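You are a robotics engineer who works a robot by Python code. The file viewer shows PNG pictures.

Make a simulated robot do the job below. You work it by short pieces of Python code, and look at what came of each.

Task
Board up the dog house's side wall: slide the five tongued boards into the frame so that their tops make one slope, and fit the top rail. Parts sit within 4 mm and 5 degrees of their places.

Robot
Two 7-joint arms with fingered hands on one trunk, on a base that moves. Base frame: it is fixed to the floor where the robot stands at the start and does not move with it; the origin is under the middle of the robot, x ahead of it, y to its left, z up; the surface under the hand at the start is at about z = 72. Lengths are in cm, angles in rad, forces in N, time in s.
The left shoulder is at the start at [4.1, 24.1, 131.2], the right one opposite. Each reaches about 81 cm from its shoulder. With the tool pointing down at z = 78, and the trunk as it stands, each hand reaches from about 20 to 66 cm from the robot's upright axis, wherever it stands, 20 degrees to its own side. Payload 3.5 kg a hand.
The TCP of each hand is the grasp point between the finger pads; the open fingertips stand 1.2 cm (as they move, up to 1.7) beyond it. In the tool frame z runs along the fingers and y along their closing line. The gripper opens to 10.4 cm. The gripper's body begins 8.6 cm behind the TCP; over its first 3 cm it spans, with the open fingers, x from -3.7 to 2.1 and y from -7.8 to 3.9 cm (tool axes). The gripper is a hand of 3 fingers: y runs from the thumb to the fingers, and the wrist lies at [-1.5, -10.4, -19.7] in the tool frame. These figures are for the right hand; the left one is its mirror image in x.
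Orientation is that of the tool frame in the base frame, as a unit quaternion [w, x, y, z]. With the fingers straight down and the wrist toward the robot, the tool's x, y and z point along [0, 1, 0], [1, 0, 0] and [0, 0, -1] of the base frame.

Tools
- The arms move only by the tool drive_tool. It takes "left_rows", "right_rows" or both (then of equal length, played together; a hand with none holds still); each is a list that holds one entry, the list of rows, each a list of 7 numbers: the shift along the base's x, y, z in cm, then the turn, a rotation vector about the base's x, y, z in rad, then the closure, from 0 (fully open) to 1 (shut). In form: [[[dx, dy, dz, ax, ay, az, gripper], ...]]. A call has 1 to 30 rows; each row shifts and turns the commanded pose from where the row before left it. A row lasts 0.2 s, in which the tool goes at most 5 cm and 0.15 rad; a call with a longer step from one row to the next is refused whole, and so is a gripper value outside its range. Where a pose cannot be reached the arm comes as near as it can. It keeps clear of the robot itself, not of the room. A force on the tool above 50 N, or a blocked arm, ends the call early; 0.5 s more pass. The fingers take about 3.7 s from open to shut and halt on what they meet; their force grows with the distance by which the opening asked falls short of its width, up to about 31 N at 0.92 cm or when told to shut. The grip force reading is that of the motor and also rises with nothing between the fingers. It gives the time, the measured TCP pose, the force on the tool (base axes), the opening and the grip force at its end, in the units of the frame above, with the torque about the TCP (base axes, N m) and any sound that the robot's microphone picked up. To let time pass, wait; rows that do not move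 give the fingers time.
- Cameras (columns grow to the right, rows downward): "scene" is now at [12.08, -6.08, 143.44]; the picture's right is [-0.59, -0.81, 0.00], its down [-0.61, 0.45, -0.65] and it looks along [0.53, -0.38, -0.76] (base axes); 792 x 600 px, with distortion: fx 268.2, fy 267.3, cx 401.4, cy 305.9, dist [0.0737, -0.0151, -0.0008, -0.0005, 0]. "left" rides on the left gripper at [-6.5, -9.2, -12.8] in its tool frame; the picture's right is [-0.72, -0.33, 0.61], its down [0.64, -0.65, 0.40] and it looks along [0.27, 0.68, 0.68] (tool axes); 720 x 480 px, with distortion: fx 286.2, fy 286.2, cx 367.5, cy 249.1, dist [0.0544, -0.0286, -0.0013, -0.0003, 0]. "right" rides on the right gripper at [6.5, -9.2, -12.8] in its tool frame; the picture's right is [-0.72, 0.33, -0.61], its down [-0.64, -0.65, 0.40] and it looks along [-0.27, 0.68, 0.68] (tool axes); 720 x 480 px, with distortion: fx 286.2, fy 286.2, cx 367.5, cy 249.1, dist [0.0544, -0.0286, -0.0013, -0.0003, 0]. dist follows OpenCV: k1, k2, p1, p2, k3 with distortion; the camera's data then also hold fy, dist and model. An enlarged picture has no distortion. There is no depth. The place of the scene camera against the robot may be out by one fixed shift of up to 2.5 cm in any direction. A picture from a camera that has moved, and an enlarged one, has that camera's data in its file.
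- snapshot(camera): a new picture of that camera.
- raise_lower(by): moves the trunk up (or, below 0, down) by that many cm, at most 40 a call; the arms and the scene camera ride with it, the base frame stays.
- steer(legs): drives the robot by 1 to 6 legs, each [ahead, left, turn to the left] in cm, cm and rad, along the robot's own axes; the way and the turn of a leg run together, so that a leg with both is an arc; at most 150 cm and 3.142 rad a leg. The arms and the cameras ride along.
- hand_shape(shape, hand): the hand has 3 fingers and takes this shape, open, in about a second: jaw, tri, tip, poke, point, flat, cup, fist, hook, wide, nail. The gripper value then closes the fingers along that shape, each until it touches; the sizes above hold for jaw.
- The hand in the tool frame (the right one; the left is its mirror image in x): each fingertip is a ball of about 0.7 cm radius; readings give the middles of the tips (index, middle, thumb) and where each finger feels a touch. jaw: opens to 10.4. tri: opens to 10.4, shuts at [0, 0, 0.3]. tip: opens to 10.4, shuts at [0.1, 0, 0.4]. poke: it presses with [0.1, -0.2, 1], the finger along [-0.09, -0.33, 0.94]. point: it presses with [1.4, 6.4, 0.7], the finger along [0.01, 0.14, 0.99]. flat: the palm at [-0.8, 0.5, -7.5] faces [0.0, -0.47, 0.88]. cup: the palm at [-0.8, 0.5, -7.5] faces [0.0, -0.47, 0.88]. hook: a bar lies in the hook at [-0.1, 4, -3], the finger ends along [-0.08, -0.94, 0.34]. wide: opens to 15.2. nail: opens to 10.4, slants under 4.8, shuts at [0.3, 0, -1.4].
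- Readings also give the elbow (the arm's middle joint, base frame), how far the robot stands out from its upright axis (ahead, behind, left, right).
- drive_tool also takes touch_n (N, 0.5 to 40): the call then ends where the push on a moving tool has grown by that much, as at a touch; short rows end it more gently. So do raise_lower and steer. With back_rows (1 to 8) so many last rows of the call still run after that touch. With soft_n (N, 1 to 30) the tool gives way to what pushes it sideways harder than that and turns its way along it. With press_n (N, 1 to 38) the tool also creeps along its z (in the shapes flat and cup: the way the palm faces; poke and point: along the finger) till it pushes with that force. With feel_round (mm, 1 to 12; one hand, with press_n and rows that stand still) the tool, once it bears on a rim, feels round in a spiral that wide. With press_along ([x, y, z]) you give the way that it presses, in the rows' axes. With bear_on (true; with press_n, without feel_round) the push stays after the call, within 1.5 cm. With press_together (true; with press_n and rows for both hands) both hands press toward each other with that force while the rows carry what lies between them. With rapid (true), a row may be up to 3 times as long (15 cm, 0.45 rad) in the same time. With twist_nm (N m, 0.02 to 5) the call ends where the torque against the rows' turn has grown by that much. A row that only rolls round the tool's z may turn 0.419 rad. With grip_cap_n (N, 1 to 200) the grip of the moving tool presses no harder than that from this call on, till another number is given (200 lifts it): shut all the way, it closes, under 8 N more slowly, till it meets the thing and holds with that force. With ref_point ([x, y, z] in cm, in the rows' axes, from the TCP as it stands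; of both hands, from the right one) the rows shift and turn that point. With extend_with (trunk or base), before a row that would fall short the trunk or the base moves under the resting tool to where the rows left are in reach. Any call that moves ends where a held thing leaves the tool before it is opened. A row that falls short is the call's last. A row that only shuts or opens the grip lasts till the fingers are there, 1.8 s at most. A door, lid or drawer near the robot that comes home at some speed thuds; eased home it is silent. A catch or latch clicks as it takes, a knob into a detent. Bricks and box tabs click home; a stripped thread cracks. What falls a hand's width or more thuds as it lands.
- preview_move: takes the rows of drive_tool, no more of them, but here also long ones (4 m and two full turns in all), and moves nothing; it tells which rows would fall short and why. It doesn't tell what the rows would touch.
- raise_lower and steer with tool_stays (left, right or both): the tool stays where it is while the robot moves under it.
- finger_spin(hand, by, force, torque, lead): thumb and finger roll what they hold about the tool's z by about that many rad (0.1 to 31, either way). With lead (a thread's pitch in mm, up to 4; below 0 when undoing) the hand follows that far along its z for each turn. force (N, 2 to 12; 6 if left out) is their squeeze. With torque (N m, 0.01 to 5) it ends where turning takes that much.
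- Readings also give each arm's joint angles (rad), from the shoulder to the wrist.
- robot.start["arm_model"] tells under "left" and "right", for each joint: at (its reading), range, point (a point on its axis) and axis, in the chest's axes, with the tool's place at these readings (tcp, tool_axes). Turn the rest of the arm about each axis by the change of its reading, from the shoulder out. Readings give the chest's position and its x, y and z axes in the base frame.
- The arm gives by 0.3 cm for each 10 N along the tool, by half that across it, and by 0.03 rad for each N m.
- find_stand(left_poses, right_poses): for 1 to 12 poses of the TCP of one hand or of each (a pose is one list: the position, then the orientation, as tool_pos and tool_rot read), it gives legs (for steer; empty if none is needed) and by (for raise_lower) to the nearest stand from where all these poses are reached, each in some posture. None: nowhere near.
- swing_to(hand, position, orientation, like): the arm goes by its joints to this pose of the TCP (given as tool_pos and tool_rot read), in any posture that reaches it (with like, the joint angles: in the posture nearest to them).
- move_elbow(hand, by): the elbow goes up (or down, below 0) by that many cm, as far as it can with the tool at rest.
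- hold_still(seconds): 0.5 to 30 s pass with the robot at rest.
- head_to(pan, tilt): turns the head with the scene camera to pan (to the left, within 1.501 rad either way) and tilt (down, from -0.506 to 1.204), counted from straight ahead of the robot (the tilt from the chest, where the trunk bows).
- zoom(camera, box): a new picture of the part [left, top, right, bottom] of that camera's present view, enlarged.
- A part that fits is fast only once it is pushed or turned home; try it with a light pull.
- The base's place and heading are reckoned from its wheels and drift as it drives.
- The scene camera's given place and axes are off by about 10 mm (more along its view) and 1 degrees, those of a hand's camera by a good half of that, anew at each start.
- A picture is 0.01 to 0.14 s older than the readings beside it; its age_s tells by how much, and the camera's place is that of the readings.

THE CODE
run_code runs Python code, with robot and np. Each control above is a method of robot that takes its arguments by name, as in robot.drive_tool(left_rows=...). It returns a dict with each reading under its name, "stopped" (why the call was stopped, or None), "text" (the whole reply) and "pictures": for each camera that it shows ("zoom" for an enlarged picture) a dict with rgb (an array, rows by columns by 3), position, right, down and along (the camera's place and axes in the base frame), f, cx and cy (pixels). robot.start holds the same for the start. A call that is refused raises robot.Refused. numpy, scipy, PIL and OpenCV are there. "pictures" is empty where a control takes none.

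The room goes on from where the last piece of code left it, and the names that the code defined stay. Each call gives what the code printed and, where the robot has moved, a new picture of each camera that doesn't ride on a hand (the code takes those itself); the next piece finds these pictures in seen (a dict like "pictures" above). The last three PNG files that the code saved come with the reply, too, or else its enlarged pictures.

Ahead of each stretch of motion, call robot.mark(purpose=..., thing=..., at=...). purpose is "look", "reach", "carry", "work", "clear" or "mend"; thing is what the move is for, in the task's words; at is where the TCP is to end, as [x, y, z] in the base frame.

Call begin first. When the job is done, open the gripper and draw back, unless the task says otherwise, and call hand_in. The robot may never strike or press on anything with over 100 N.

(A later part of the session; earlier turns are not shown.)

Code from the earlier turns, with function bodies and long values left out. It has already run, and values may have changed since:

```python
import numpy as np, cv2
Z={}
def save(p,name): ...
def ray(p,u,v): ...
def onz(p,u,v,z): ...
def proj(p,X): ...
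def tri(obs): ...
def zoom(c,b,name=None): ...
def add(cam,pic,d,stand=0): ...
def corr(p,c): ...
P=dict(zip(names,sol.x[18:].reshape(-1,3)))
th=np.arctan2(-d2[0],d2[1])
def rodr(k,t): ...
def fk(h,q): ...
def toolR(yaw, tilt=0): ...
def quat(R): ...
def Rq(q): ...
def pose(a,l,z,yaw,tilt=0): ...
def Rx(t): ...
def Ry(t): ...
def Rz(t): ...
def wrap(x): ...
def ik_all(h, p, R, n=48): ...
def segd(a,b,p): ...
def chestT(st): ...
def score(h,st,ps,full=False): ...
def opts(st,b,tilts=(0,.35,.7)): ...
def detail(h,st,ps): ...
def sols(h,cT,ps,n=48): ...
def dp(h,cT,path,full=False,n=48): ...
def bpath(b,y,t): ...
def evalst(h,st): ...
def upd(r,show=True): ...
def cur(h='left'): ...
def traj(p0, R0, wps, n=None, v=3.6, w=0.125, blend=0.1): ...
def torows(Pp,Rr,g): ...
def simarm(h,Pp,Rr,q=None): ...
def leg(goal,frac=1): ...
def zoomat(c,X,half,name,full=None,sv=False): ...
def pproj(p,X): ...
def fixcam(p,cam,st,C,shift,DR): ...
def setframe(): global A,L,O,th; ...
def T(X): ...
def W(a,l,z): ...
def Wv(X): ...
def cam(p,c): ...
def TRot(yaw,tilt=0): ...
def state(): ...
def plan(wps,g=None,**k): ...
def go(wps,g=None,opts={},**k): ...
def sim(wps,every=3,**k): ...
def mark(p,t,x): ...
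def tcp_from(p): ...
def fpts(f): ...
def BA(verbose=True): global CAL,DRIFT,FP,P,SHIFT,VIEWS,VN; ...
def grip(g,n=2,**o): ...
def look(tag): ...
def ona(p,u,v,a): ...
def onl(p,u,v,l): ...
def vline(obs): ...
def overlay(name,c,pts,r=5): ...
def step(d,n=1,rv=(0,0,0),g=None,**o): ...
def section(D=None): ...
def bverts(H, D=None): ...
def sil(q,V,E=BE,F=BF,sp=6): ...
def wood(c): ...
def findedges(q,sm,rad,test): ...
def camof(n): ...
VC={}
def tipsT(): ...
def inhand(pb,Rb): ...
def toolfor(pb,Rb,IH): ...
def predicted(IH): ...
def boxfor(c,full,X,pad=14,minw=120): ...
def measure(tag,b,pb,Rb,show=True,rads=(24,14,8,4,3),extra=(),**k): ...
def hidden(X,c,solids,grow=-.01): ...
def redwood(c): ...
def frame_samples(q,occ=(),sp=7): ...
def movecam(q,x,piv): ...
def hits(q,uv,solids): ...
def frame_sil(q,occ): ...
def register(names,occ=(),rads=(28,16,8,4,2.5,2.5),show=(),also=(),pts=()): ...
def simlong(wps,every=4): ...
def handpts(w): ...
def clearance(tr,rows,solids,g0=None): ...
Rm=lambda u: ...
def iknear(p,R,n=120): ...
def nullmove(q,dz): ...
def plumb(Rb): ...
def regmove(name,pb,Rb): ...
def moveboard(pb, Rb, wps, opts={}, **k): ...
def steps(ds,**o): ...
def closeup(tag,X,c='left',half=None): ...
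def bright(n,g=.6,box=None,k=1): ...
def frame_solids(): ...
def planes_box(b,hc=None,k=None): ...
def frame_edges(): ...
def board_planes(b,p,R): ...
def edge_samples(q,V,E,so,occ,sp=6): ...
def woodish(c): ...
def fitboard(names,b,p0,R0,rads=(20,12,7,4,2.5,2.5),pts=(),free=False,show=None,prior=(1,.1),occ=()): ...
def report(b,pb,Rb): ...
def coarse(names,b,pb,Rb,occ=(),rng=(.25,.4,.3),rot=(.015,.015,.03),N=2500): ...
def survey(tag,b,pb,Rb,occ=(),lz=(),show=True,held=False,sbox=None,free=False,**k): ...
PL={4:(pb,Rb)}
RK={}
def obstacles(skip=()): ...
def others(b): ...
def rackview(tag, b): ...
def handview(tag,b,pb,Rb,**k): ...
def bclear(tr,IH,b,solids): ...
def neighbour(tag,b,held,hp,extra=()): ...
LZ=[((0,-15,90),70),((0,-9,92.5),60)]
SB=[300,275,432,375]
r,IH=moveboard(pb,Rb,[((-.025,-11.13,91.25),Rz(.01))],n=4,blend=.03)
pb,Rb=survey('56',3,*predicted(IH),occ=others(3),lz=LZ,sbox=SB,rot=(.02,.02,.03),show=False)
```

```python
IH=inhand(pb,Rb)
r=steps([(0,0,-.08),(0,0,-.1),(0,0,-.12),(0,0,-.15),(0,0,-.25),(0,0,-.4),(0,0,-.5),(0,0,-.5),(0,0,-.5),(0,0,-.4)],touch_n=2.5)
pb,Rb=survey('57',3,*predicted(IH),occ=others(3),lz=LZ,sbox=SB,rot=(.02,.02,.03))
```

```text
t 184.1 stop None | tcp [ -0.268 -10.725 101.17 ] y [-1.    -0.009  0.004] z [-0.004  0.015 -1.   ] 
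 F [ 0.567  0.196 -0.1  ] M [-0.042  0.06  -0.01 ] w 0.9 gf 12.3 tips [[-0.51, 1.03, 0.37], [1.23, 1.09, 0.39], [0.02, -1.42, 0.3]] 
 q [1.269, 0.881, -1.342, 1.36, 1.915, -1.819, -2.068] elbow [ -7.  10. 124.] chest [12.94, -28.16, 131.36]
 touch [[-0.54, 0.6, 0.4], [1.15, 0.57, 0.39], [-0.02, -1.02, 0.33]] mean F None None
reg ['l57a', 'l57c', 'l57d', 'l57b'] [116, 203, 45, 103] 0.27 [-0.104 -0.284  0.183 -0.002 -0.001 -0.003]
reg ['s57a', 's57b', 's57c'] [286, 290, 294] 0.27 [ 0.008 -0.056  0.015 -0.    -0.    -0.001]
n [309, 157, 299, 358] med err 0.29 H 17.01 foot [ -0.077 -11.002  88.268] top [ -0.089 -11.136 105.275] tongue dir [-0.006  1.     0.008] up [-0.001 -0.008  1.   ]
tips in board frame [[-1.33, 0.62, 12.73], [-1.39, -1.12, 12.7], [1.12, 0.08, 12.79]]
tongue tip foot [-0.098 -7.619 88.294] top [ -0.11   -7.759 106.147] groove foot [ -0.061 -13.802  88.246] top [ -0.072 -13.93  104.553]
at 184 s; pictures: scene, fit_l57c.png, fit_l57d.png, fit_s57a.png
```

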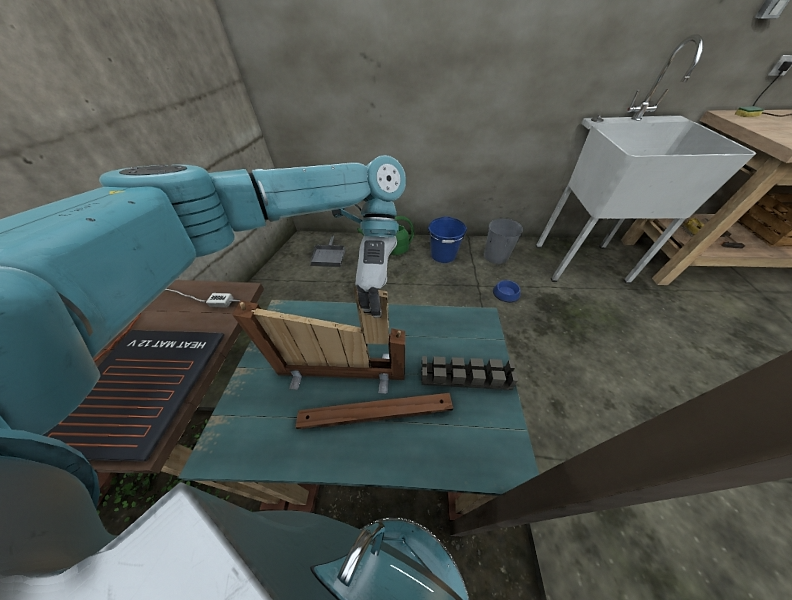

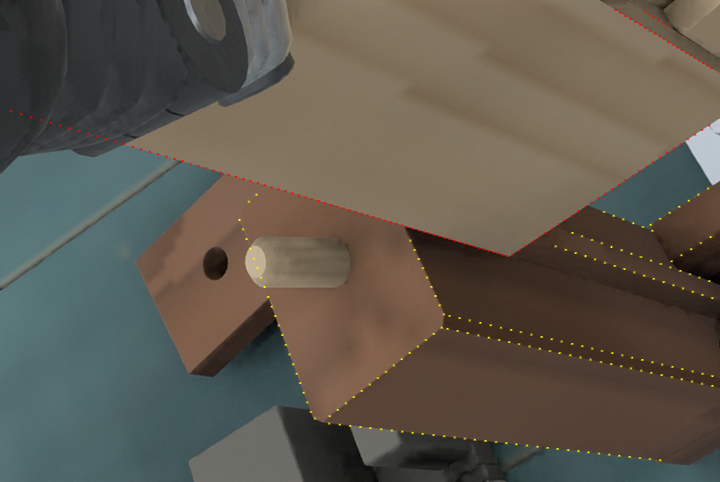

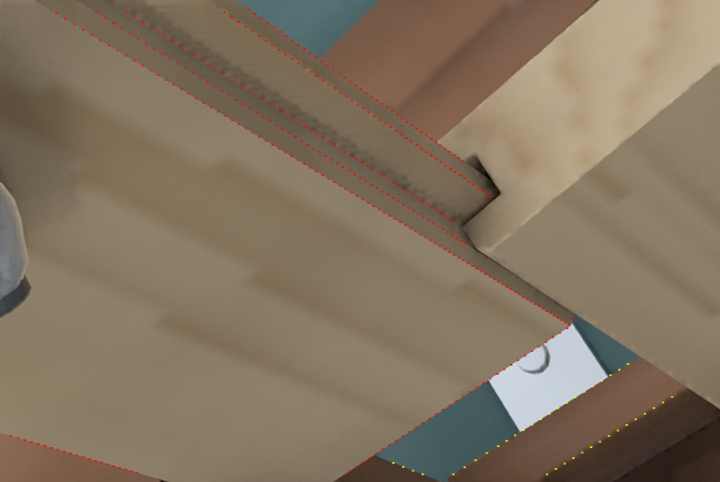

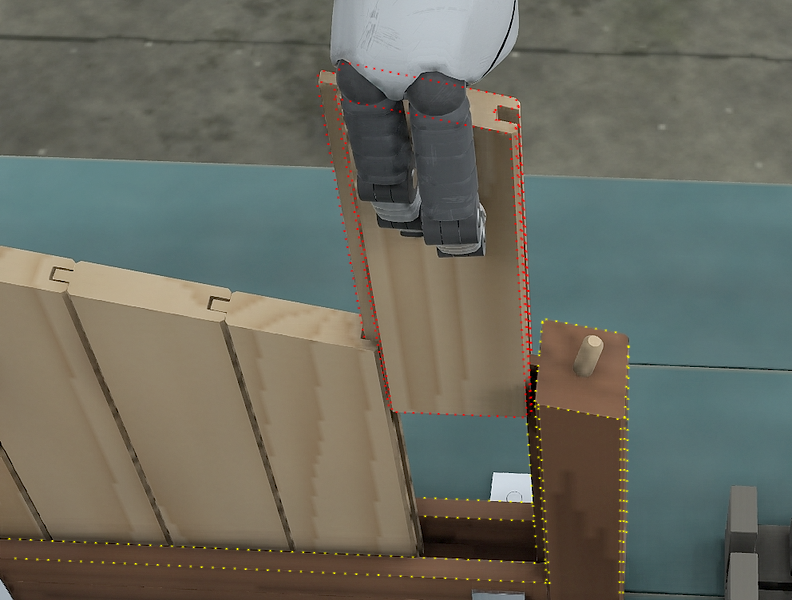

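```python
IH=inhand(pb,Rb)
r=steps([(.03,-.02,-.4,-.003,0,0),(.03,-.03,-.5,-.003,0,0)]+[(0,0,-.5)]*24+[(0,0,-.4),(0,0,-.25),(0,0,-.15),(0,0,-.1)],touch_n=4)
pb,Rb=survey('58',3,*predicted(IH),occ=others(3),lz=[((0,-8,92),90)],sbox=[300,300,432,400],rot=(.01,.01,.02))
```

```text
t 190.4 stop None | tcp [ -0.172 -11.125  87.27 ] y [-1.    -0.009  0.001] z [-0.001  0.013 -1.   ] 
 F [0.309 0.636 0.3  ] M [ 0.025 -0.012 -0.03 ] w 0.94 gf 11.7 tips [[-0.51, 1.03, 0.37], [1.15, 1.15, 0.32], [0.02, -1.42, 0.3]] 
 q [1.077, 0.703, -1.414, 1.023, 1.796, -1.621, -2.325] elbow [ -7.   5. 118.] chest [12.94, -28.18, 131.3]
 touch [[-0.52, 0.6, 0.31], [1.11, 0.54, 0.22], [-0.03, -0.94, 0.26]] mean F None None
reg ['l58a', 'l58c', 'l58b'] [155, 0, 104] 0.33 [-0.024 -0.241  0.28  -0.002 -0.    -0.004]
reg ['s58a', 's58b', 's58c'] [238, 297, 240] 0.34 [-0.    -0.057  0.027 -0.    -0.    -0.001]
n [156, 123, 79] med err 0.38 H 17.01 foot [ -0.12  -11.152  74.598] top [  0.091 -11.049  91.604] tongue dir [ 0.007  1.    -0.006] up [0.012 0.006 1.   ]
tips in board frame [[-1.3, 0.23, 12.59], [-1.4, -1.44, 12.61], [1.16, -0.28, 12.68]]
tongue tip foot [-0.098 -7.77  74.577] top [ 0.124 -7.662 92.429] groove foot [ -0.138 -13.952  74.615] top [  0.064 -13.854  90.921]
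at 190 s; pictures: scene, fit_l58a.png, fit_l58c.png, fit_s58a.png
```

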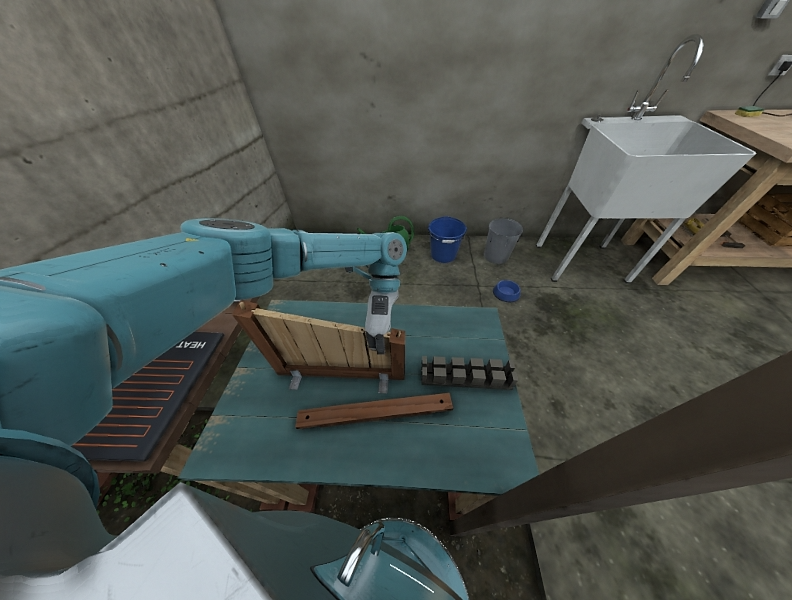

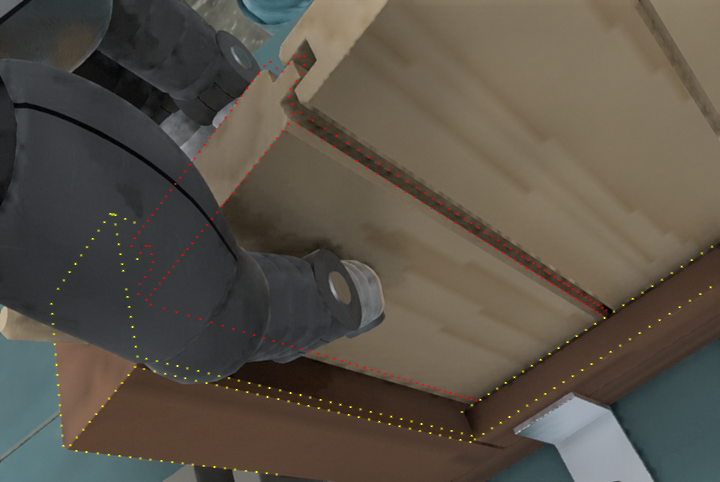

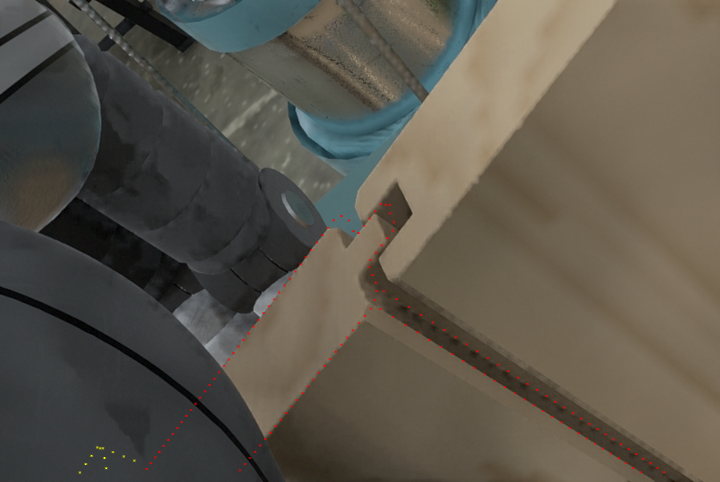

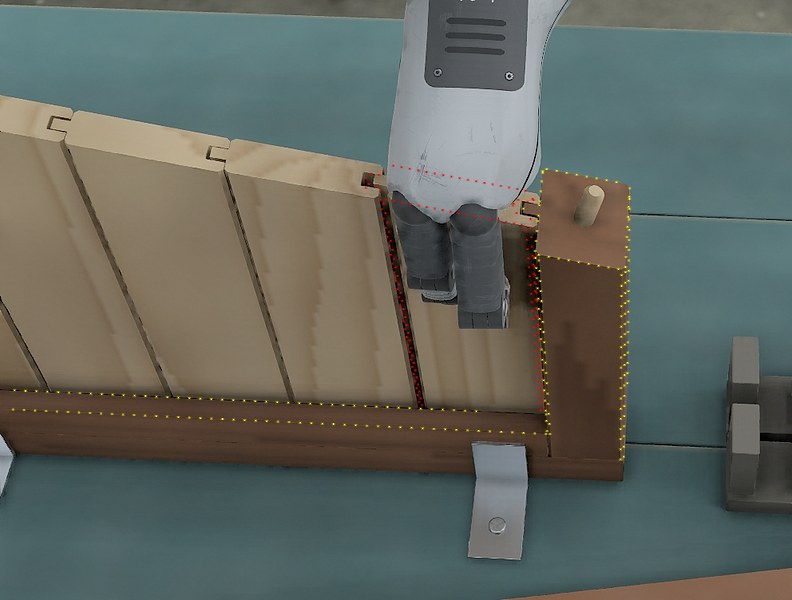

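```python
del RK[3]; PL[3]=(np.array([0,-11.3,74.56]),np.eye(3))
Z['s58d']=zoom('scene',[270,360,402,460]); Z['s58e']=zoom('scene',[350,350,482,450])
register(['s58b','s58c'],others(0),also=['s58d','s58e'])
bright('s58d',.6,(100,230,430,470),3); bright('s58e',.6,(400,200,730,440),3); bright('s58b',.7,(40,20,260,190),4)
```

```text
reg ['s58b', 's58c'] [297, 229] 0.3 [ 0.004 -0.061  0.023 -0.    -0.    -0.001]
at 190 s; pictures: b_s58d.png, b_s58e.png, b_s58b.png
```

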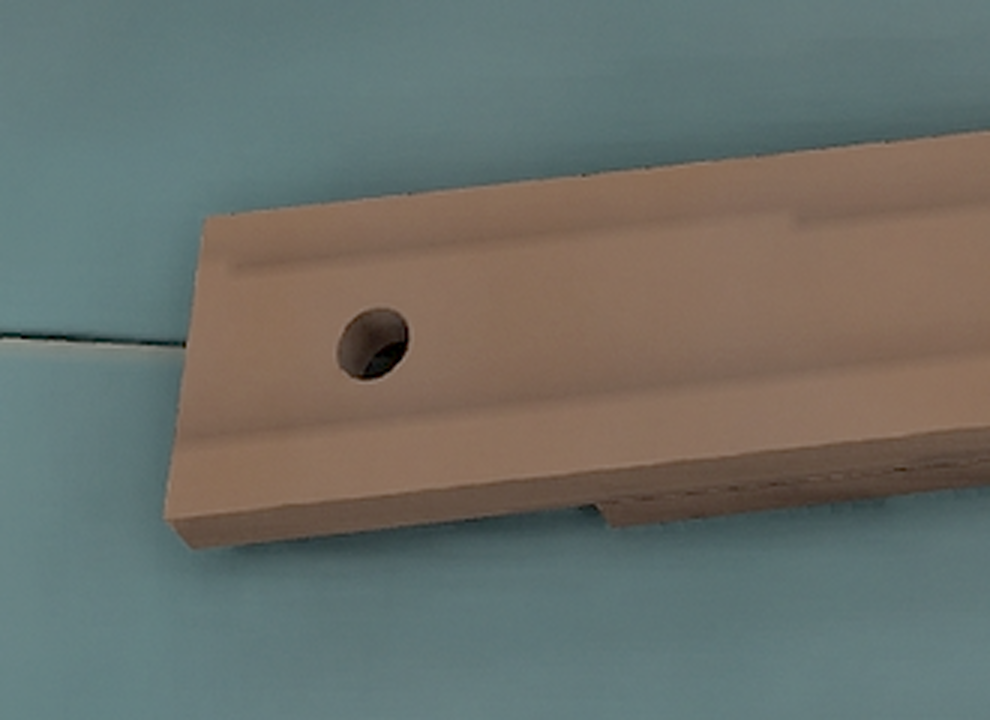

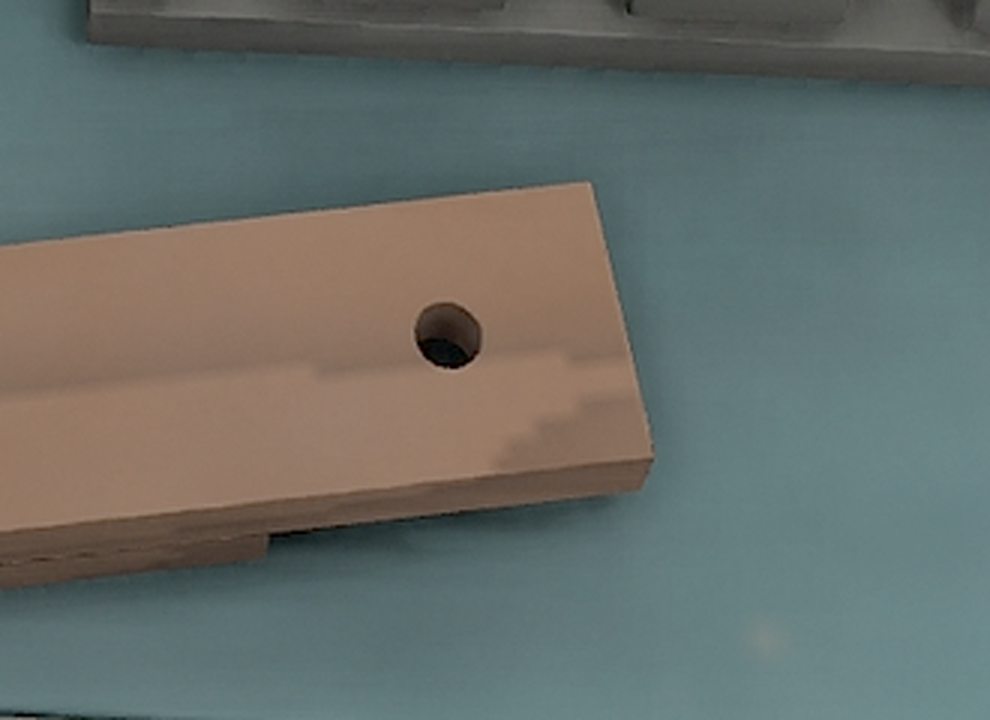

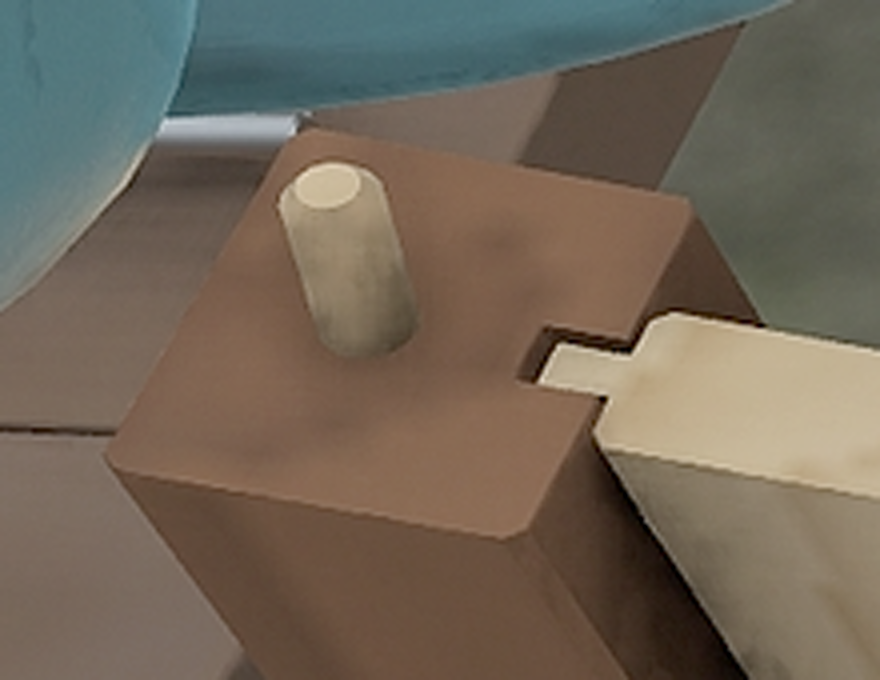

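```python
print(state())
```

```text
t 190.4 stop None | tcp [ -0.172 -11.125  87.27 ] y [-1.    -0.009  0.001] z [-0.001  0.013 -1.   ] 
 F [0.309 0.636 0.3  ] M [ 0.025 -0.012 -0.03 ] w 0.94 gf 11.7 tips [[-0.51, 1.03, 0.37], [1.15, 1.15, 0.32], [0.02, -1.42, 0.3]] 
 q [1.077, 0.703, -1.414, 1.023, 1.796, -1.621, -2.325] elbow [ -7.   5. 118.] chest [12.94, -28.18, 131.3]
None
at 190 s; pictures: none, as the robot has not moved
```

```python
for n,pts in (('s58d',[(224.0,344.3),(167.7,302.0),(154.7,402.7)]),('s58e',[(549.0,311.3),(596.3,260.0),(617.7,352.0)])):
    for uv in pts: print(n,uv,T(onz(VC[n],*uv,74.6)))
hL=T(onz(VC['s58d'],224.0,344.3,74.6)); hR=T(onz(VC['s58e'],549.0,311.3,74.6))
print(np.linalg.norm(hL-hR),(hL+hR)/2,np.arctan2(-(hL-hR)[0],(hL-hR)[1]))
save(Z['s58d'],'s58d'); save(Z['s58e'],'s58e')
look('59'); save(Z['s59'],'s59')
```

```text
s58d (224.0, 344.3) [-13.573   5.292  74.6  ]
s58d (167.7, 302.0) [-12.023   8.059  74.6  ]
s58d (154.7, 402.7) [-15.923   7.388  74.6  ]
s58e (549.0, 311.3) [ -8.248 -27.206  74.6  ]
s58e (596.3, 260.0) [ -5.904 -29.334  74.6  ]
s58e (617.7, 352.0) [ -9.816 -29.964  74.6  ]
32.93146637710163 [-10.911 -10.957  74.6  ] 0.16242936449729914
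at 190 s; pictures: s58d.png, s58e.png, s59.png
```

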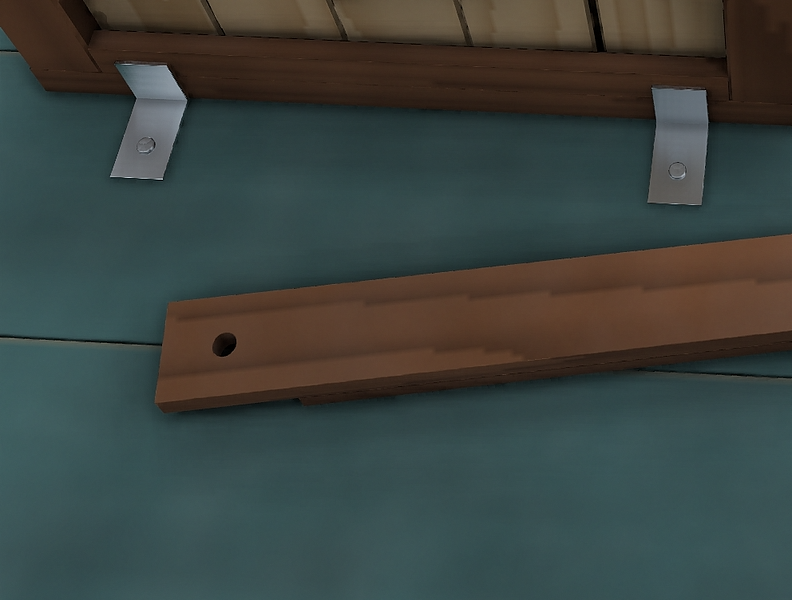

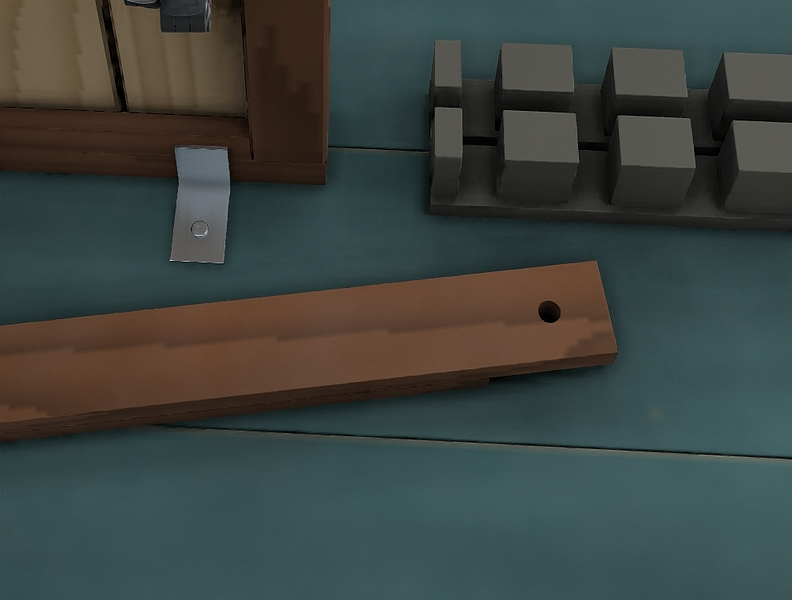

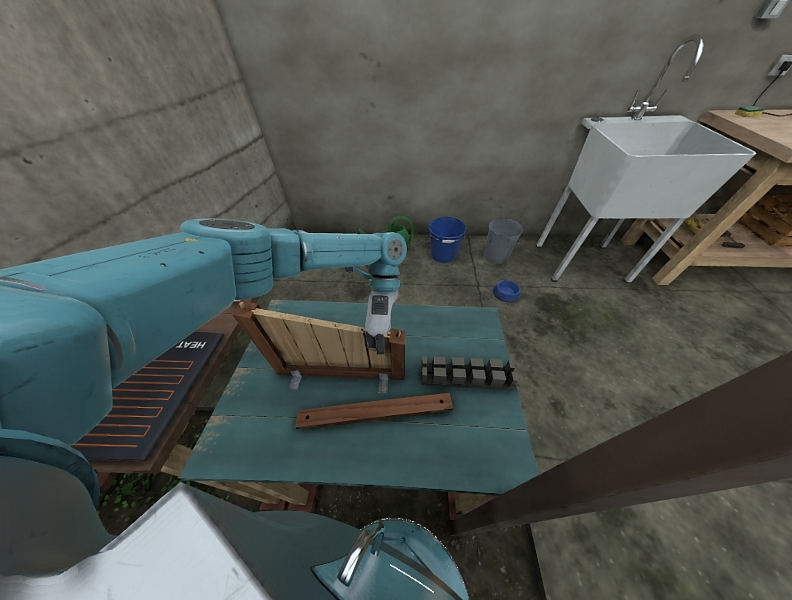

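```python
print({k:np.round(v[0],2) for k,v in PL.items()}, list(RK))
rc=(hL+hR)/2; ryaw=0.1624
Rr=TRot(ryaw)
gp=rc-(Rz(-th)@Rr)@np.array([0.15,-0.1,0]); gp[2]=73.7; print(gp)
p0=T(cur()[0])
wps=[((p0[0],p0[1],94.6),TRot(-np.pi+.001)),((-5,-11,96),TRot(-2.1)),((-10,-11,92),TRot(-.9)),((gp[0],gp[1],84),TRot(ryaw-.1)),((gp[0],gp[1],78.5),Rr)]
sim(wps,every=2,v=2.6,w=.14,blend=1.5)
tr,rows=plan(wps,(0.64,0.38),v=2.6,w=.14,blend=1.5); print(len(rows[0])); print(clearance(tr,rows,obstacles(),.64))
```

```text
{4: array([-0.05, 11.3 , 74.56]), 2: array([ 0.02,  5.76, 74.56]), 5: array([ 0.06,  0.21, 74.59]), 1: array([ 0.02, -5.4 , 74.54]), 3: array([  0.  , -11.3 ,  74.56])} []
[-10.788 -11.089  73.7  ]
[ -0.2 -11.1  87.3] [ 1.07  0.7  -1.41  1.01  1.8  -1.62 -2.33] [ -8.   5. 118.] 0.0
[ -0.2 -11.1  89.9] [ 1.11  0.75 -1.4   1.11  1.81 -1.65 -2.27] [ -7.   6. 120.] 0.0
[ -0.8 -11.1  92.8] [ 1.13  0.82 -1.38  1.24  1.84 -1.66 -2.18] [ -7.   8. 121.] 0.0
[ -1.9 -11.1  93.7] [ 1.09  0.93 -1.33  1.38  1.91 -1.52 -1.93] [ -8.  12. 121.] 0.0
[ -3.1 -11.1  93.9] [ 1.03  1.04 -1.31  1.53  1.95 -1.33 -1.7 ] [ -9.  15. 122.] 0.0
[ -4.3 -11.   93.6] [ 0.96  1.15 -1.3   1.67  1.95 -1.1  -1.46] [-11.  18. 123.] 0.0
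[ -5.3 -11.   92.9] [ 0.91  1.24 -1.32  1.81  1.88 -0.85 -1.19] [-12.  20. 123.] 0.0
[ -6.  -11.1  91.5] [ 0.86  1.3  -1.37  1.92  1.68 -0.61 -0.83] [-13.  22. 124.] 0.0
[ -6.7 -11.   90.8] [ 0.8   1.34 -1.4   2.04  1.21 -0.46 -0.19] [-14.  23. 124.] 0.0
[ -7.8 -11.   90.6] [ 0.63  1.35 -1.29  2.16  0.61 -0.53  0.56] [-15.  23. 124.] 0.0
[ -8.8 -11.   89.9] [ 0.47  1.3  -1.2   2.25  0.24 -0.76  1.05] [-16.  23. 122.] 0.0
[ -9.7 -11.   88.5] [ 0.37  1.2  -1.17  2.28  0.06 -1.02  1.35] [-16.  22. 119.] 0.0
[-10.4 -11.   86.8] [ 0.31  1.06 -1.15  2.25 -0.04 -1.28  1.56] [-17.  20. 115.] 0.0
[-10.6 -11.1  84.4] [ 0.26  0.91 -1.12  2.16 -0.1  -1.47  1.73] [-19.  18. 111.] 0.0
[-10.8 -11.1  81.2] [ 0.23  0.8  -1.11  2.03 -0.14 -1.53  1.85] [-20.  16. 109.] 0.0
[-10.8 -11.1  78.5] [ 0.22  0.75 -1.12  1.92 -0.16 -1.5   1.9 ] [-21.  15. 108.] 0.0
every row is in reach
left fingertips at the last pose, as now bent (base frame): [[52.6, -35.2, 78.2], [53.1, -33.7, 78.3], [50.2, -34.3, 78.3]]
30
[0.8 0.8 0.9 0.8 0.7 0.7 0.8 0.9 0.8 0.7 1.3 2.2 2.8 3.5 3.4 2.9 2.8 2.8 2.8 2.7 2.4 2.2 2.4 3.  3.  3.  3.3 3.3 3.4 3.4 3.3]
at 190 s; pictures: scene
```

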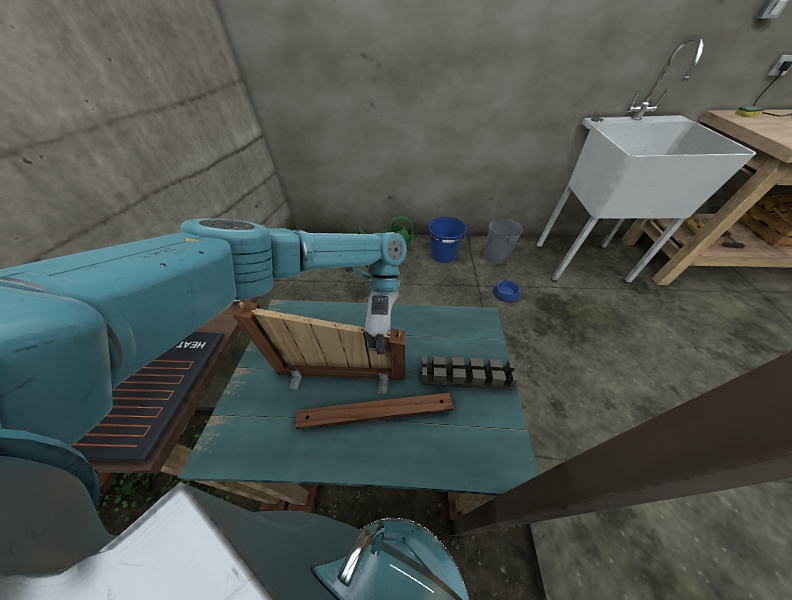

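```python
mark('clear','fifth tongued board',(p0[0],p0[1],94.4))
grip(.64,1)
r=go([((p0[0],p0[1],94.4),TRot(-np.pi+.001))],v=2.4)
wps=[((-4.5,-11,95),TRot(-2.2)),((-9.5,-11,91),TRot(-1.0)),((gp[0],gp[1],83),TRot(ryaw-.08)),((gp[0],gp[1],78.3),Rr)]
sim(wps,every=3,v=2.6,w=.135,blend=.1)
tr,rows=plan(wps,(0.64,0.38),v=2.6,w=.135,blend=.1); print(len(rows[0])); print(clearance(tr,rows,obstacles(),.64))
zoom('scene',[300,300,432,400],'s60a'); zoom('scene',[222,292,354,392],'s60b')
```

```text
t 191.9 stop None | tcp [ -0.184 -11.119  87.27 ] y [-1.    -0.009  0.001] z [-0.001  0.013 -1.   ] 
 F [-0.098  0.284 -0.7  ] M [-0.003 -0.022 -0.03 ] w 3.46 gf 0.2 tips [[-0.64, 2.49, 0.37], [1.16, 2.44, 0.41], [0.07, -2.65, 0.32]] 
 q [1.077, 0.703, -1.414, 1.023, 1.796, -1.621, -2.325] elbow [ -7.   5. 118.] chest [12.94, -28.17, 131.3]
t 193.3 stop None | tcp [ -0.107 -10.944  94.4  ] y [-1.     0.001 -0.003] z [ 0.003  0.    -1.   ] 
 F [ 0.134 -0.694  0.3  ] M [-0.028 -0.01  -0.02 ] w 3.46 gf 0.1 tips [[-0.64, 2.49, 0.37], [1.16, 2.44, 0.41], [0.07, -2.65, 0.32]] 
 q [1.173, 0.82, -1.391, 1.239, 1.852, -1.702, -2.199] elbow [ -7.   8. 121.] chest [12.93, -28.16, 131.38]
[ -0.1 -10.9  94.4] [ 1.17  0.82 -1.39  1.24  1.85 -1.7  -2.2 ] [ -7.   8. 122.] 0.0
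[ -1.4 -11.   94.6] [ 1.12  0.92 -1.35  1.36  1.92 -1.55 -1.96] [ -8.  11. 122.] 0.0
[ -3.2 -11.   94.8] [ 1.04  1.09 -1.31  1.58  1.97 -1.27 -1.62] [-10.  16. 123.] 0.0
[ -5.  -11.   94.4] [ 0.96  1.24 -1.33  1.8   1.91 -0.93 -1.25] [-12.  20. 124.] 0.0
[ -6.7 -11.   93.2] [ 0.89  1.35 -1.4   2.01  1.6  -0.59 -0.68] [-14.  22. 125.] 0.0
[ -8.3 -11.   91.9] [ 0.74  1.38 -1.37  2.18  0.77 -0.5   0.36] [-15.  24. 125.] 0.0
[ -9.5 -11.   89.9] [ 0.5   1.3  -1.26  2.27  0.19 -0.79  1.11] [-16.  23. 122.] 0.0
[-10.1 -11.   87.1] [ 0.38  1.13 -1.22  2.25 -0.02 -1.14  1.49] [-17.  21. 117.] 0.0
[-10.6 -11.1  83.8] [ 0.3   0.92 -1.18  2.14 -0.09 -1.45  1.76] [-18.  18. 112.] 0.0
[-10.8 -11.1  79.1] [ 0.26  0.77 -1.16  1.94 -0.14 -1.51  1.92] [-20.  15. 108.] 0.0
[-10.8 -11.1  78.3] [ 0.25  0.75 -1.16  1.91 -0.15 -1.49  1.93] [-20.  15. 108.] 0.0
every row is in reach
left fingertips at the last pose, as now bent (base frame): [[54.0, -35.7, 78.0], [54.2, -34.0, 78.0], [49.0, -34.1, 78.1]]
28
[2.1 2.1 1.9 1.7 1.6 1.6 1.6 1.8 2.3 3.  3.7 4.5 4.4 4.5 4.6 4.4 4.1 3.7 3.1 2.7 2.7 3.1 2.9 2.9 3.2 3.3 3.4 3.4 3.3]
at 193 s; pictures: scene, s60a.png, s60b.png
```

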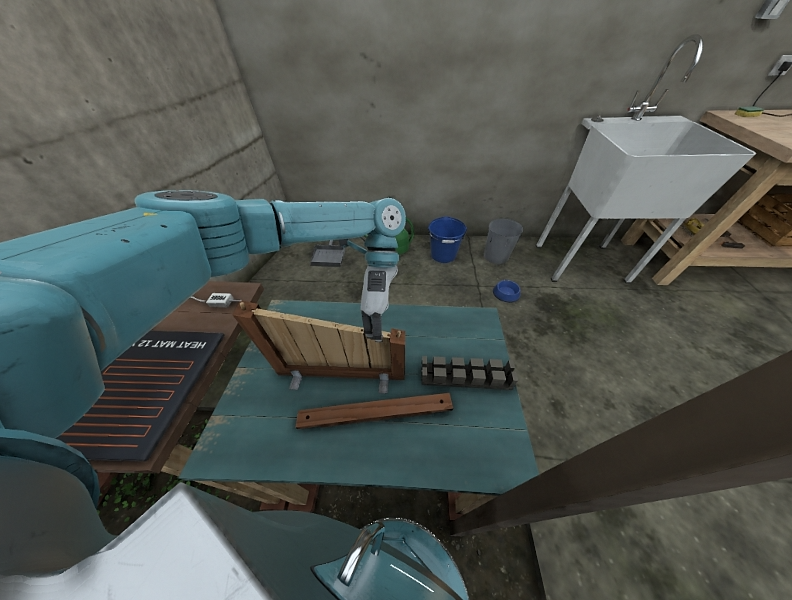

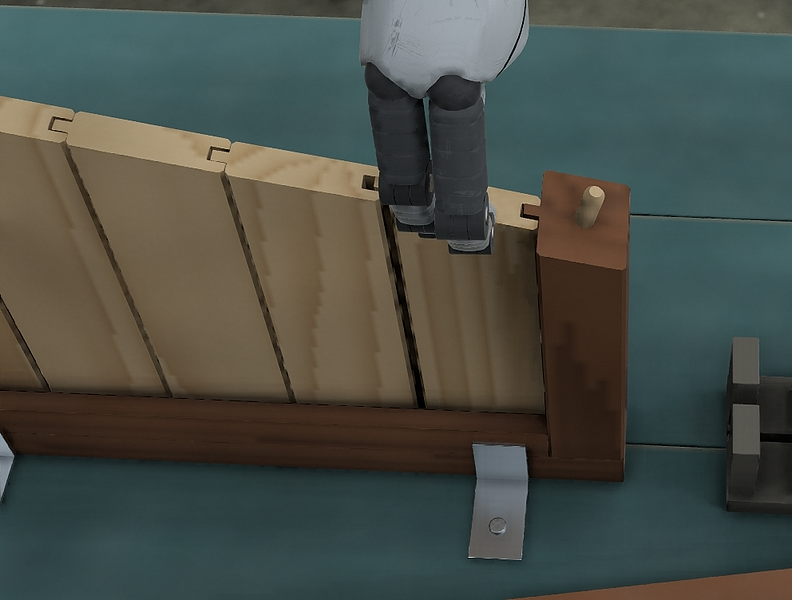

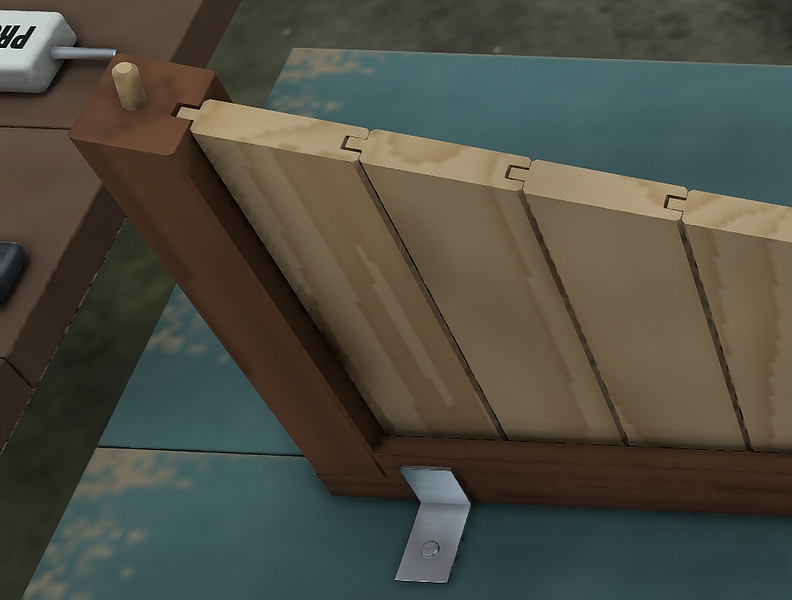

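```python
look('60'); 
dT=np.array([0,15.69,100.3]); dS=np.array([0,-16.28,92.3])
print(T(P['dT']),T(P['dS']))
zoomat('scene',Wv(dT),20,'s60T',Z['s60']); zoomat('scene',Wv(dS),20,'s60S',Z['s60'])
zoomat('scene',Wv(hL),20,'s60L',Z['s60']); zoomat('scene',Wv(hR),20,'s60R',Z['s60'])
occ=others(None)
register(['s60a','s60b'],occ,also=['s60','s60T','s60S','s60L','s60R'])
def overlay(n,Xs,col=(255,255,0)):
    im=np.ascontiguousarray(np.clip((Z[n]['rgb']/255.)**.7*255,0,255).astype(np.uint8))
    for uv in pproj(VC[n],Wv(np.array(Xs))): cv2.circle(im,tuple(np.round(uv*16).astype(int)),20,col,-1,cv2.LINE_AA,4)
    return im
sl=np.arctan(.249); Rs_=Rx(sl)
def circ(c,R,r,n=16): 
    t=np.linspace(0,2*np.pi,n,endpoint=False); return np.array(c)+np.c_[r*np.cos(t),r*np.sin(t),0*t]@R.T
ims=[overlay('s60T',np.r_[circ(dT,Rs_,.3),circ(dT-1.9*Rs_[:,2],Rs_,.4)]),overlay('s60S',np.r_[circ(dS,Rs_,.3),circ(dS-1.9*Rs_[:,2],Rs_,.4)]),overlay('s60L',circ(hL,np.eye(3),.45)),overlay('s60R',circ(hR,np.eye(3),.45))]
save(np.vstack([np.hstack(ims[:2]),np.hstack(ims[2:])]),'dow'); save(Z['l60'],'l60')
```

```text
[ -0.     15.692 100.33 ] [  0.    -16.285  92.349]
reg ['s60a', 's60b'] [225, 281] 0.34 [-0.004 -0.067  0.019 -0.    -0.    -0.001]
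at 193 s; pictures: dow.png, l60.png
```

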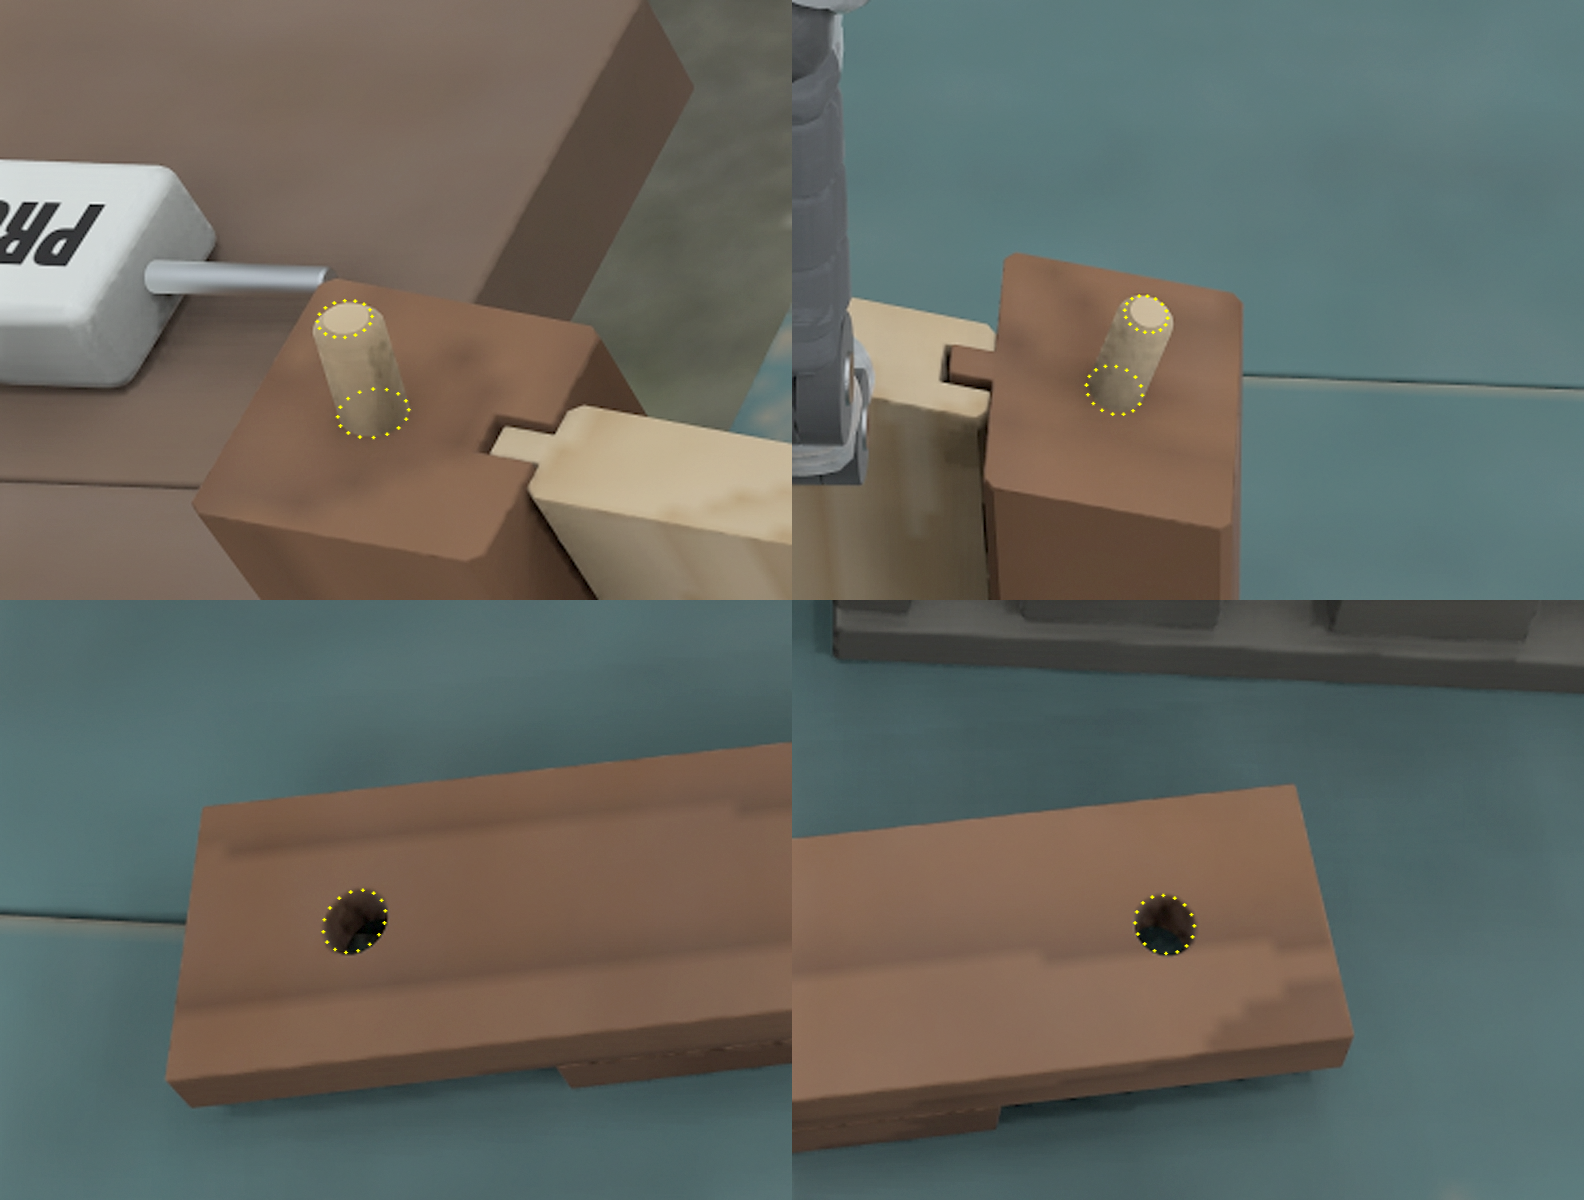

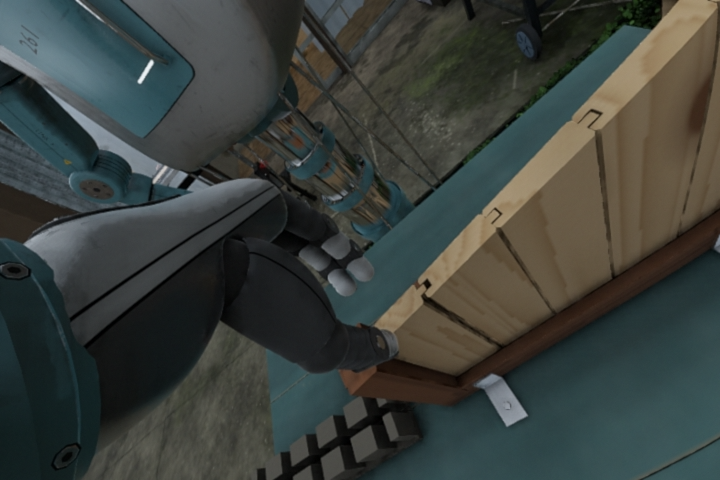

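```python
mark('reach','top rail',gp)
r=go(wps,g=.38,v=2.6,w=.135,blend=.1)
look('61'); save(Z['l61'],'l61')
print(tipsT())
```

```text
t 199.3 stop None | tcp [-10.747 -11.138  78.39 ] y [ 0.987  0.16  -0.   ] z [-0.001  0.003 -1.   ] 
 F [-0.378 -0.131 -0.7  ] M [ 0.032  0.    -0.01 ] w 6.53 gf 0.1 tips [[-0.58, 3.87, 0.38], [1.13, 3.91, 0.32], [-0.01, -3.85, 0.37]] 
 q [0.258, 0.757, -1.173, 1.915, -0.141, -1.501, 1.936] elbow [-20.  15. 108.] chest [12.94, -28.16, 131.38]
[[ -6.834 -11.088  78.007]
 [ -7.069  -9.394  78.072]
 [-14.545 -11.764  78.021]]
at 199 s; pictures: scene, l61.png
```

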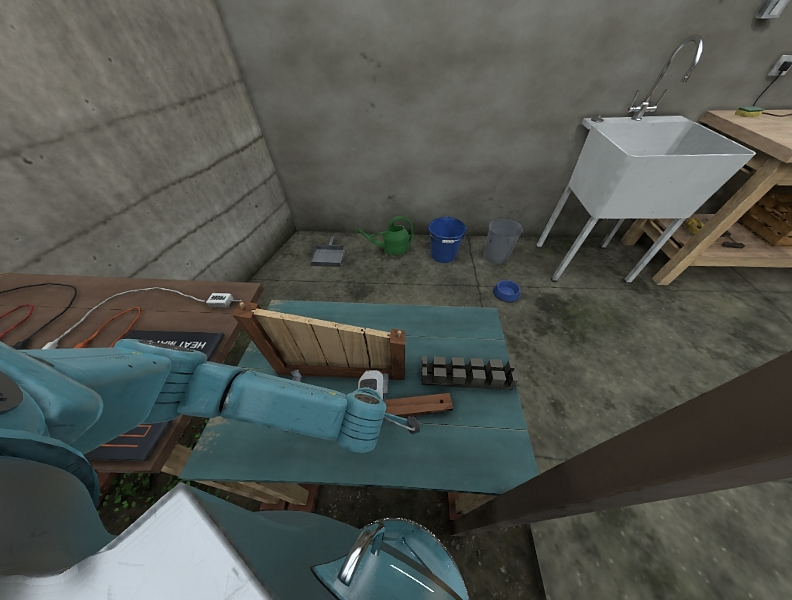

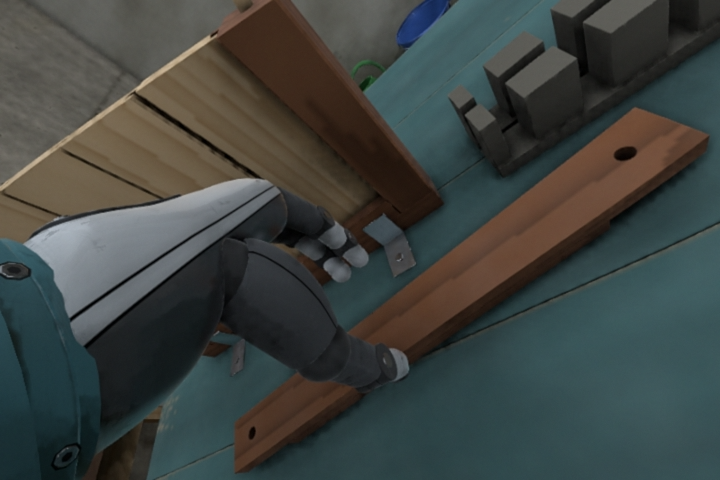

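```python
zoom('left',[540,80,720,240],'l61R'); zoom('left',[215,365,385,480],'l61L'); zoom('left',[200,0,530,260],'l61F')
```

```text
at 199 s; pictures: l61R.png, l61L.png, l61F.png
```

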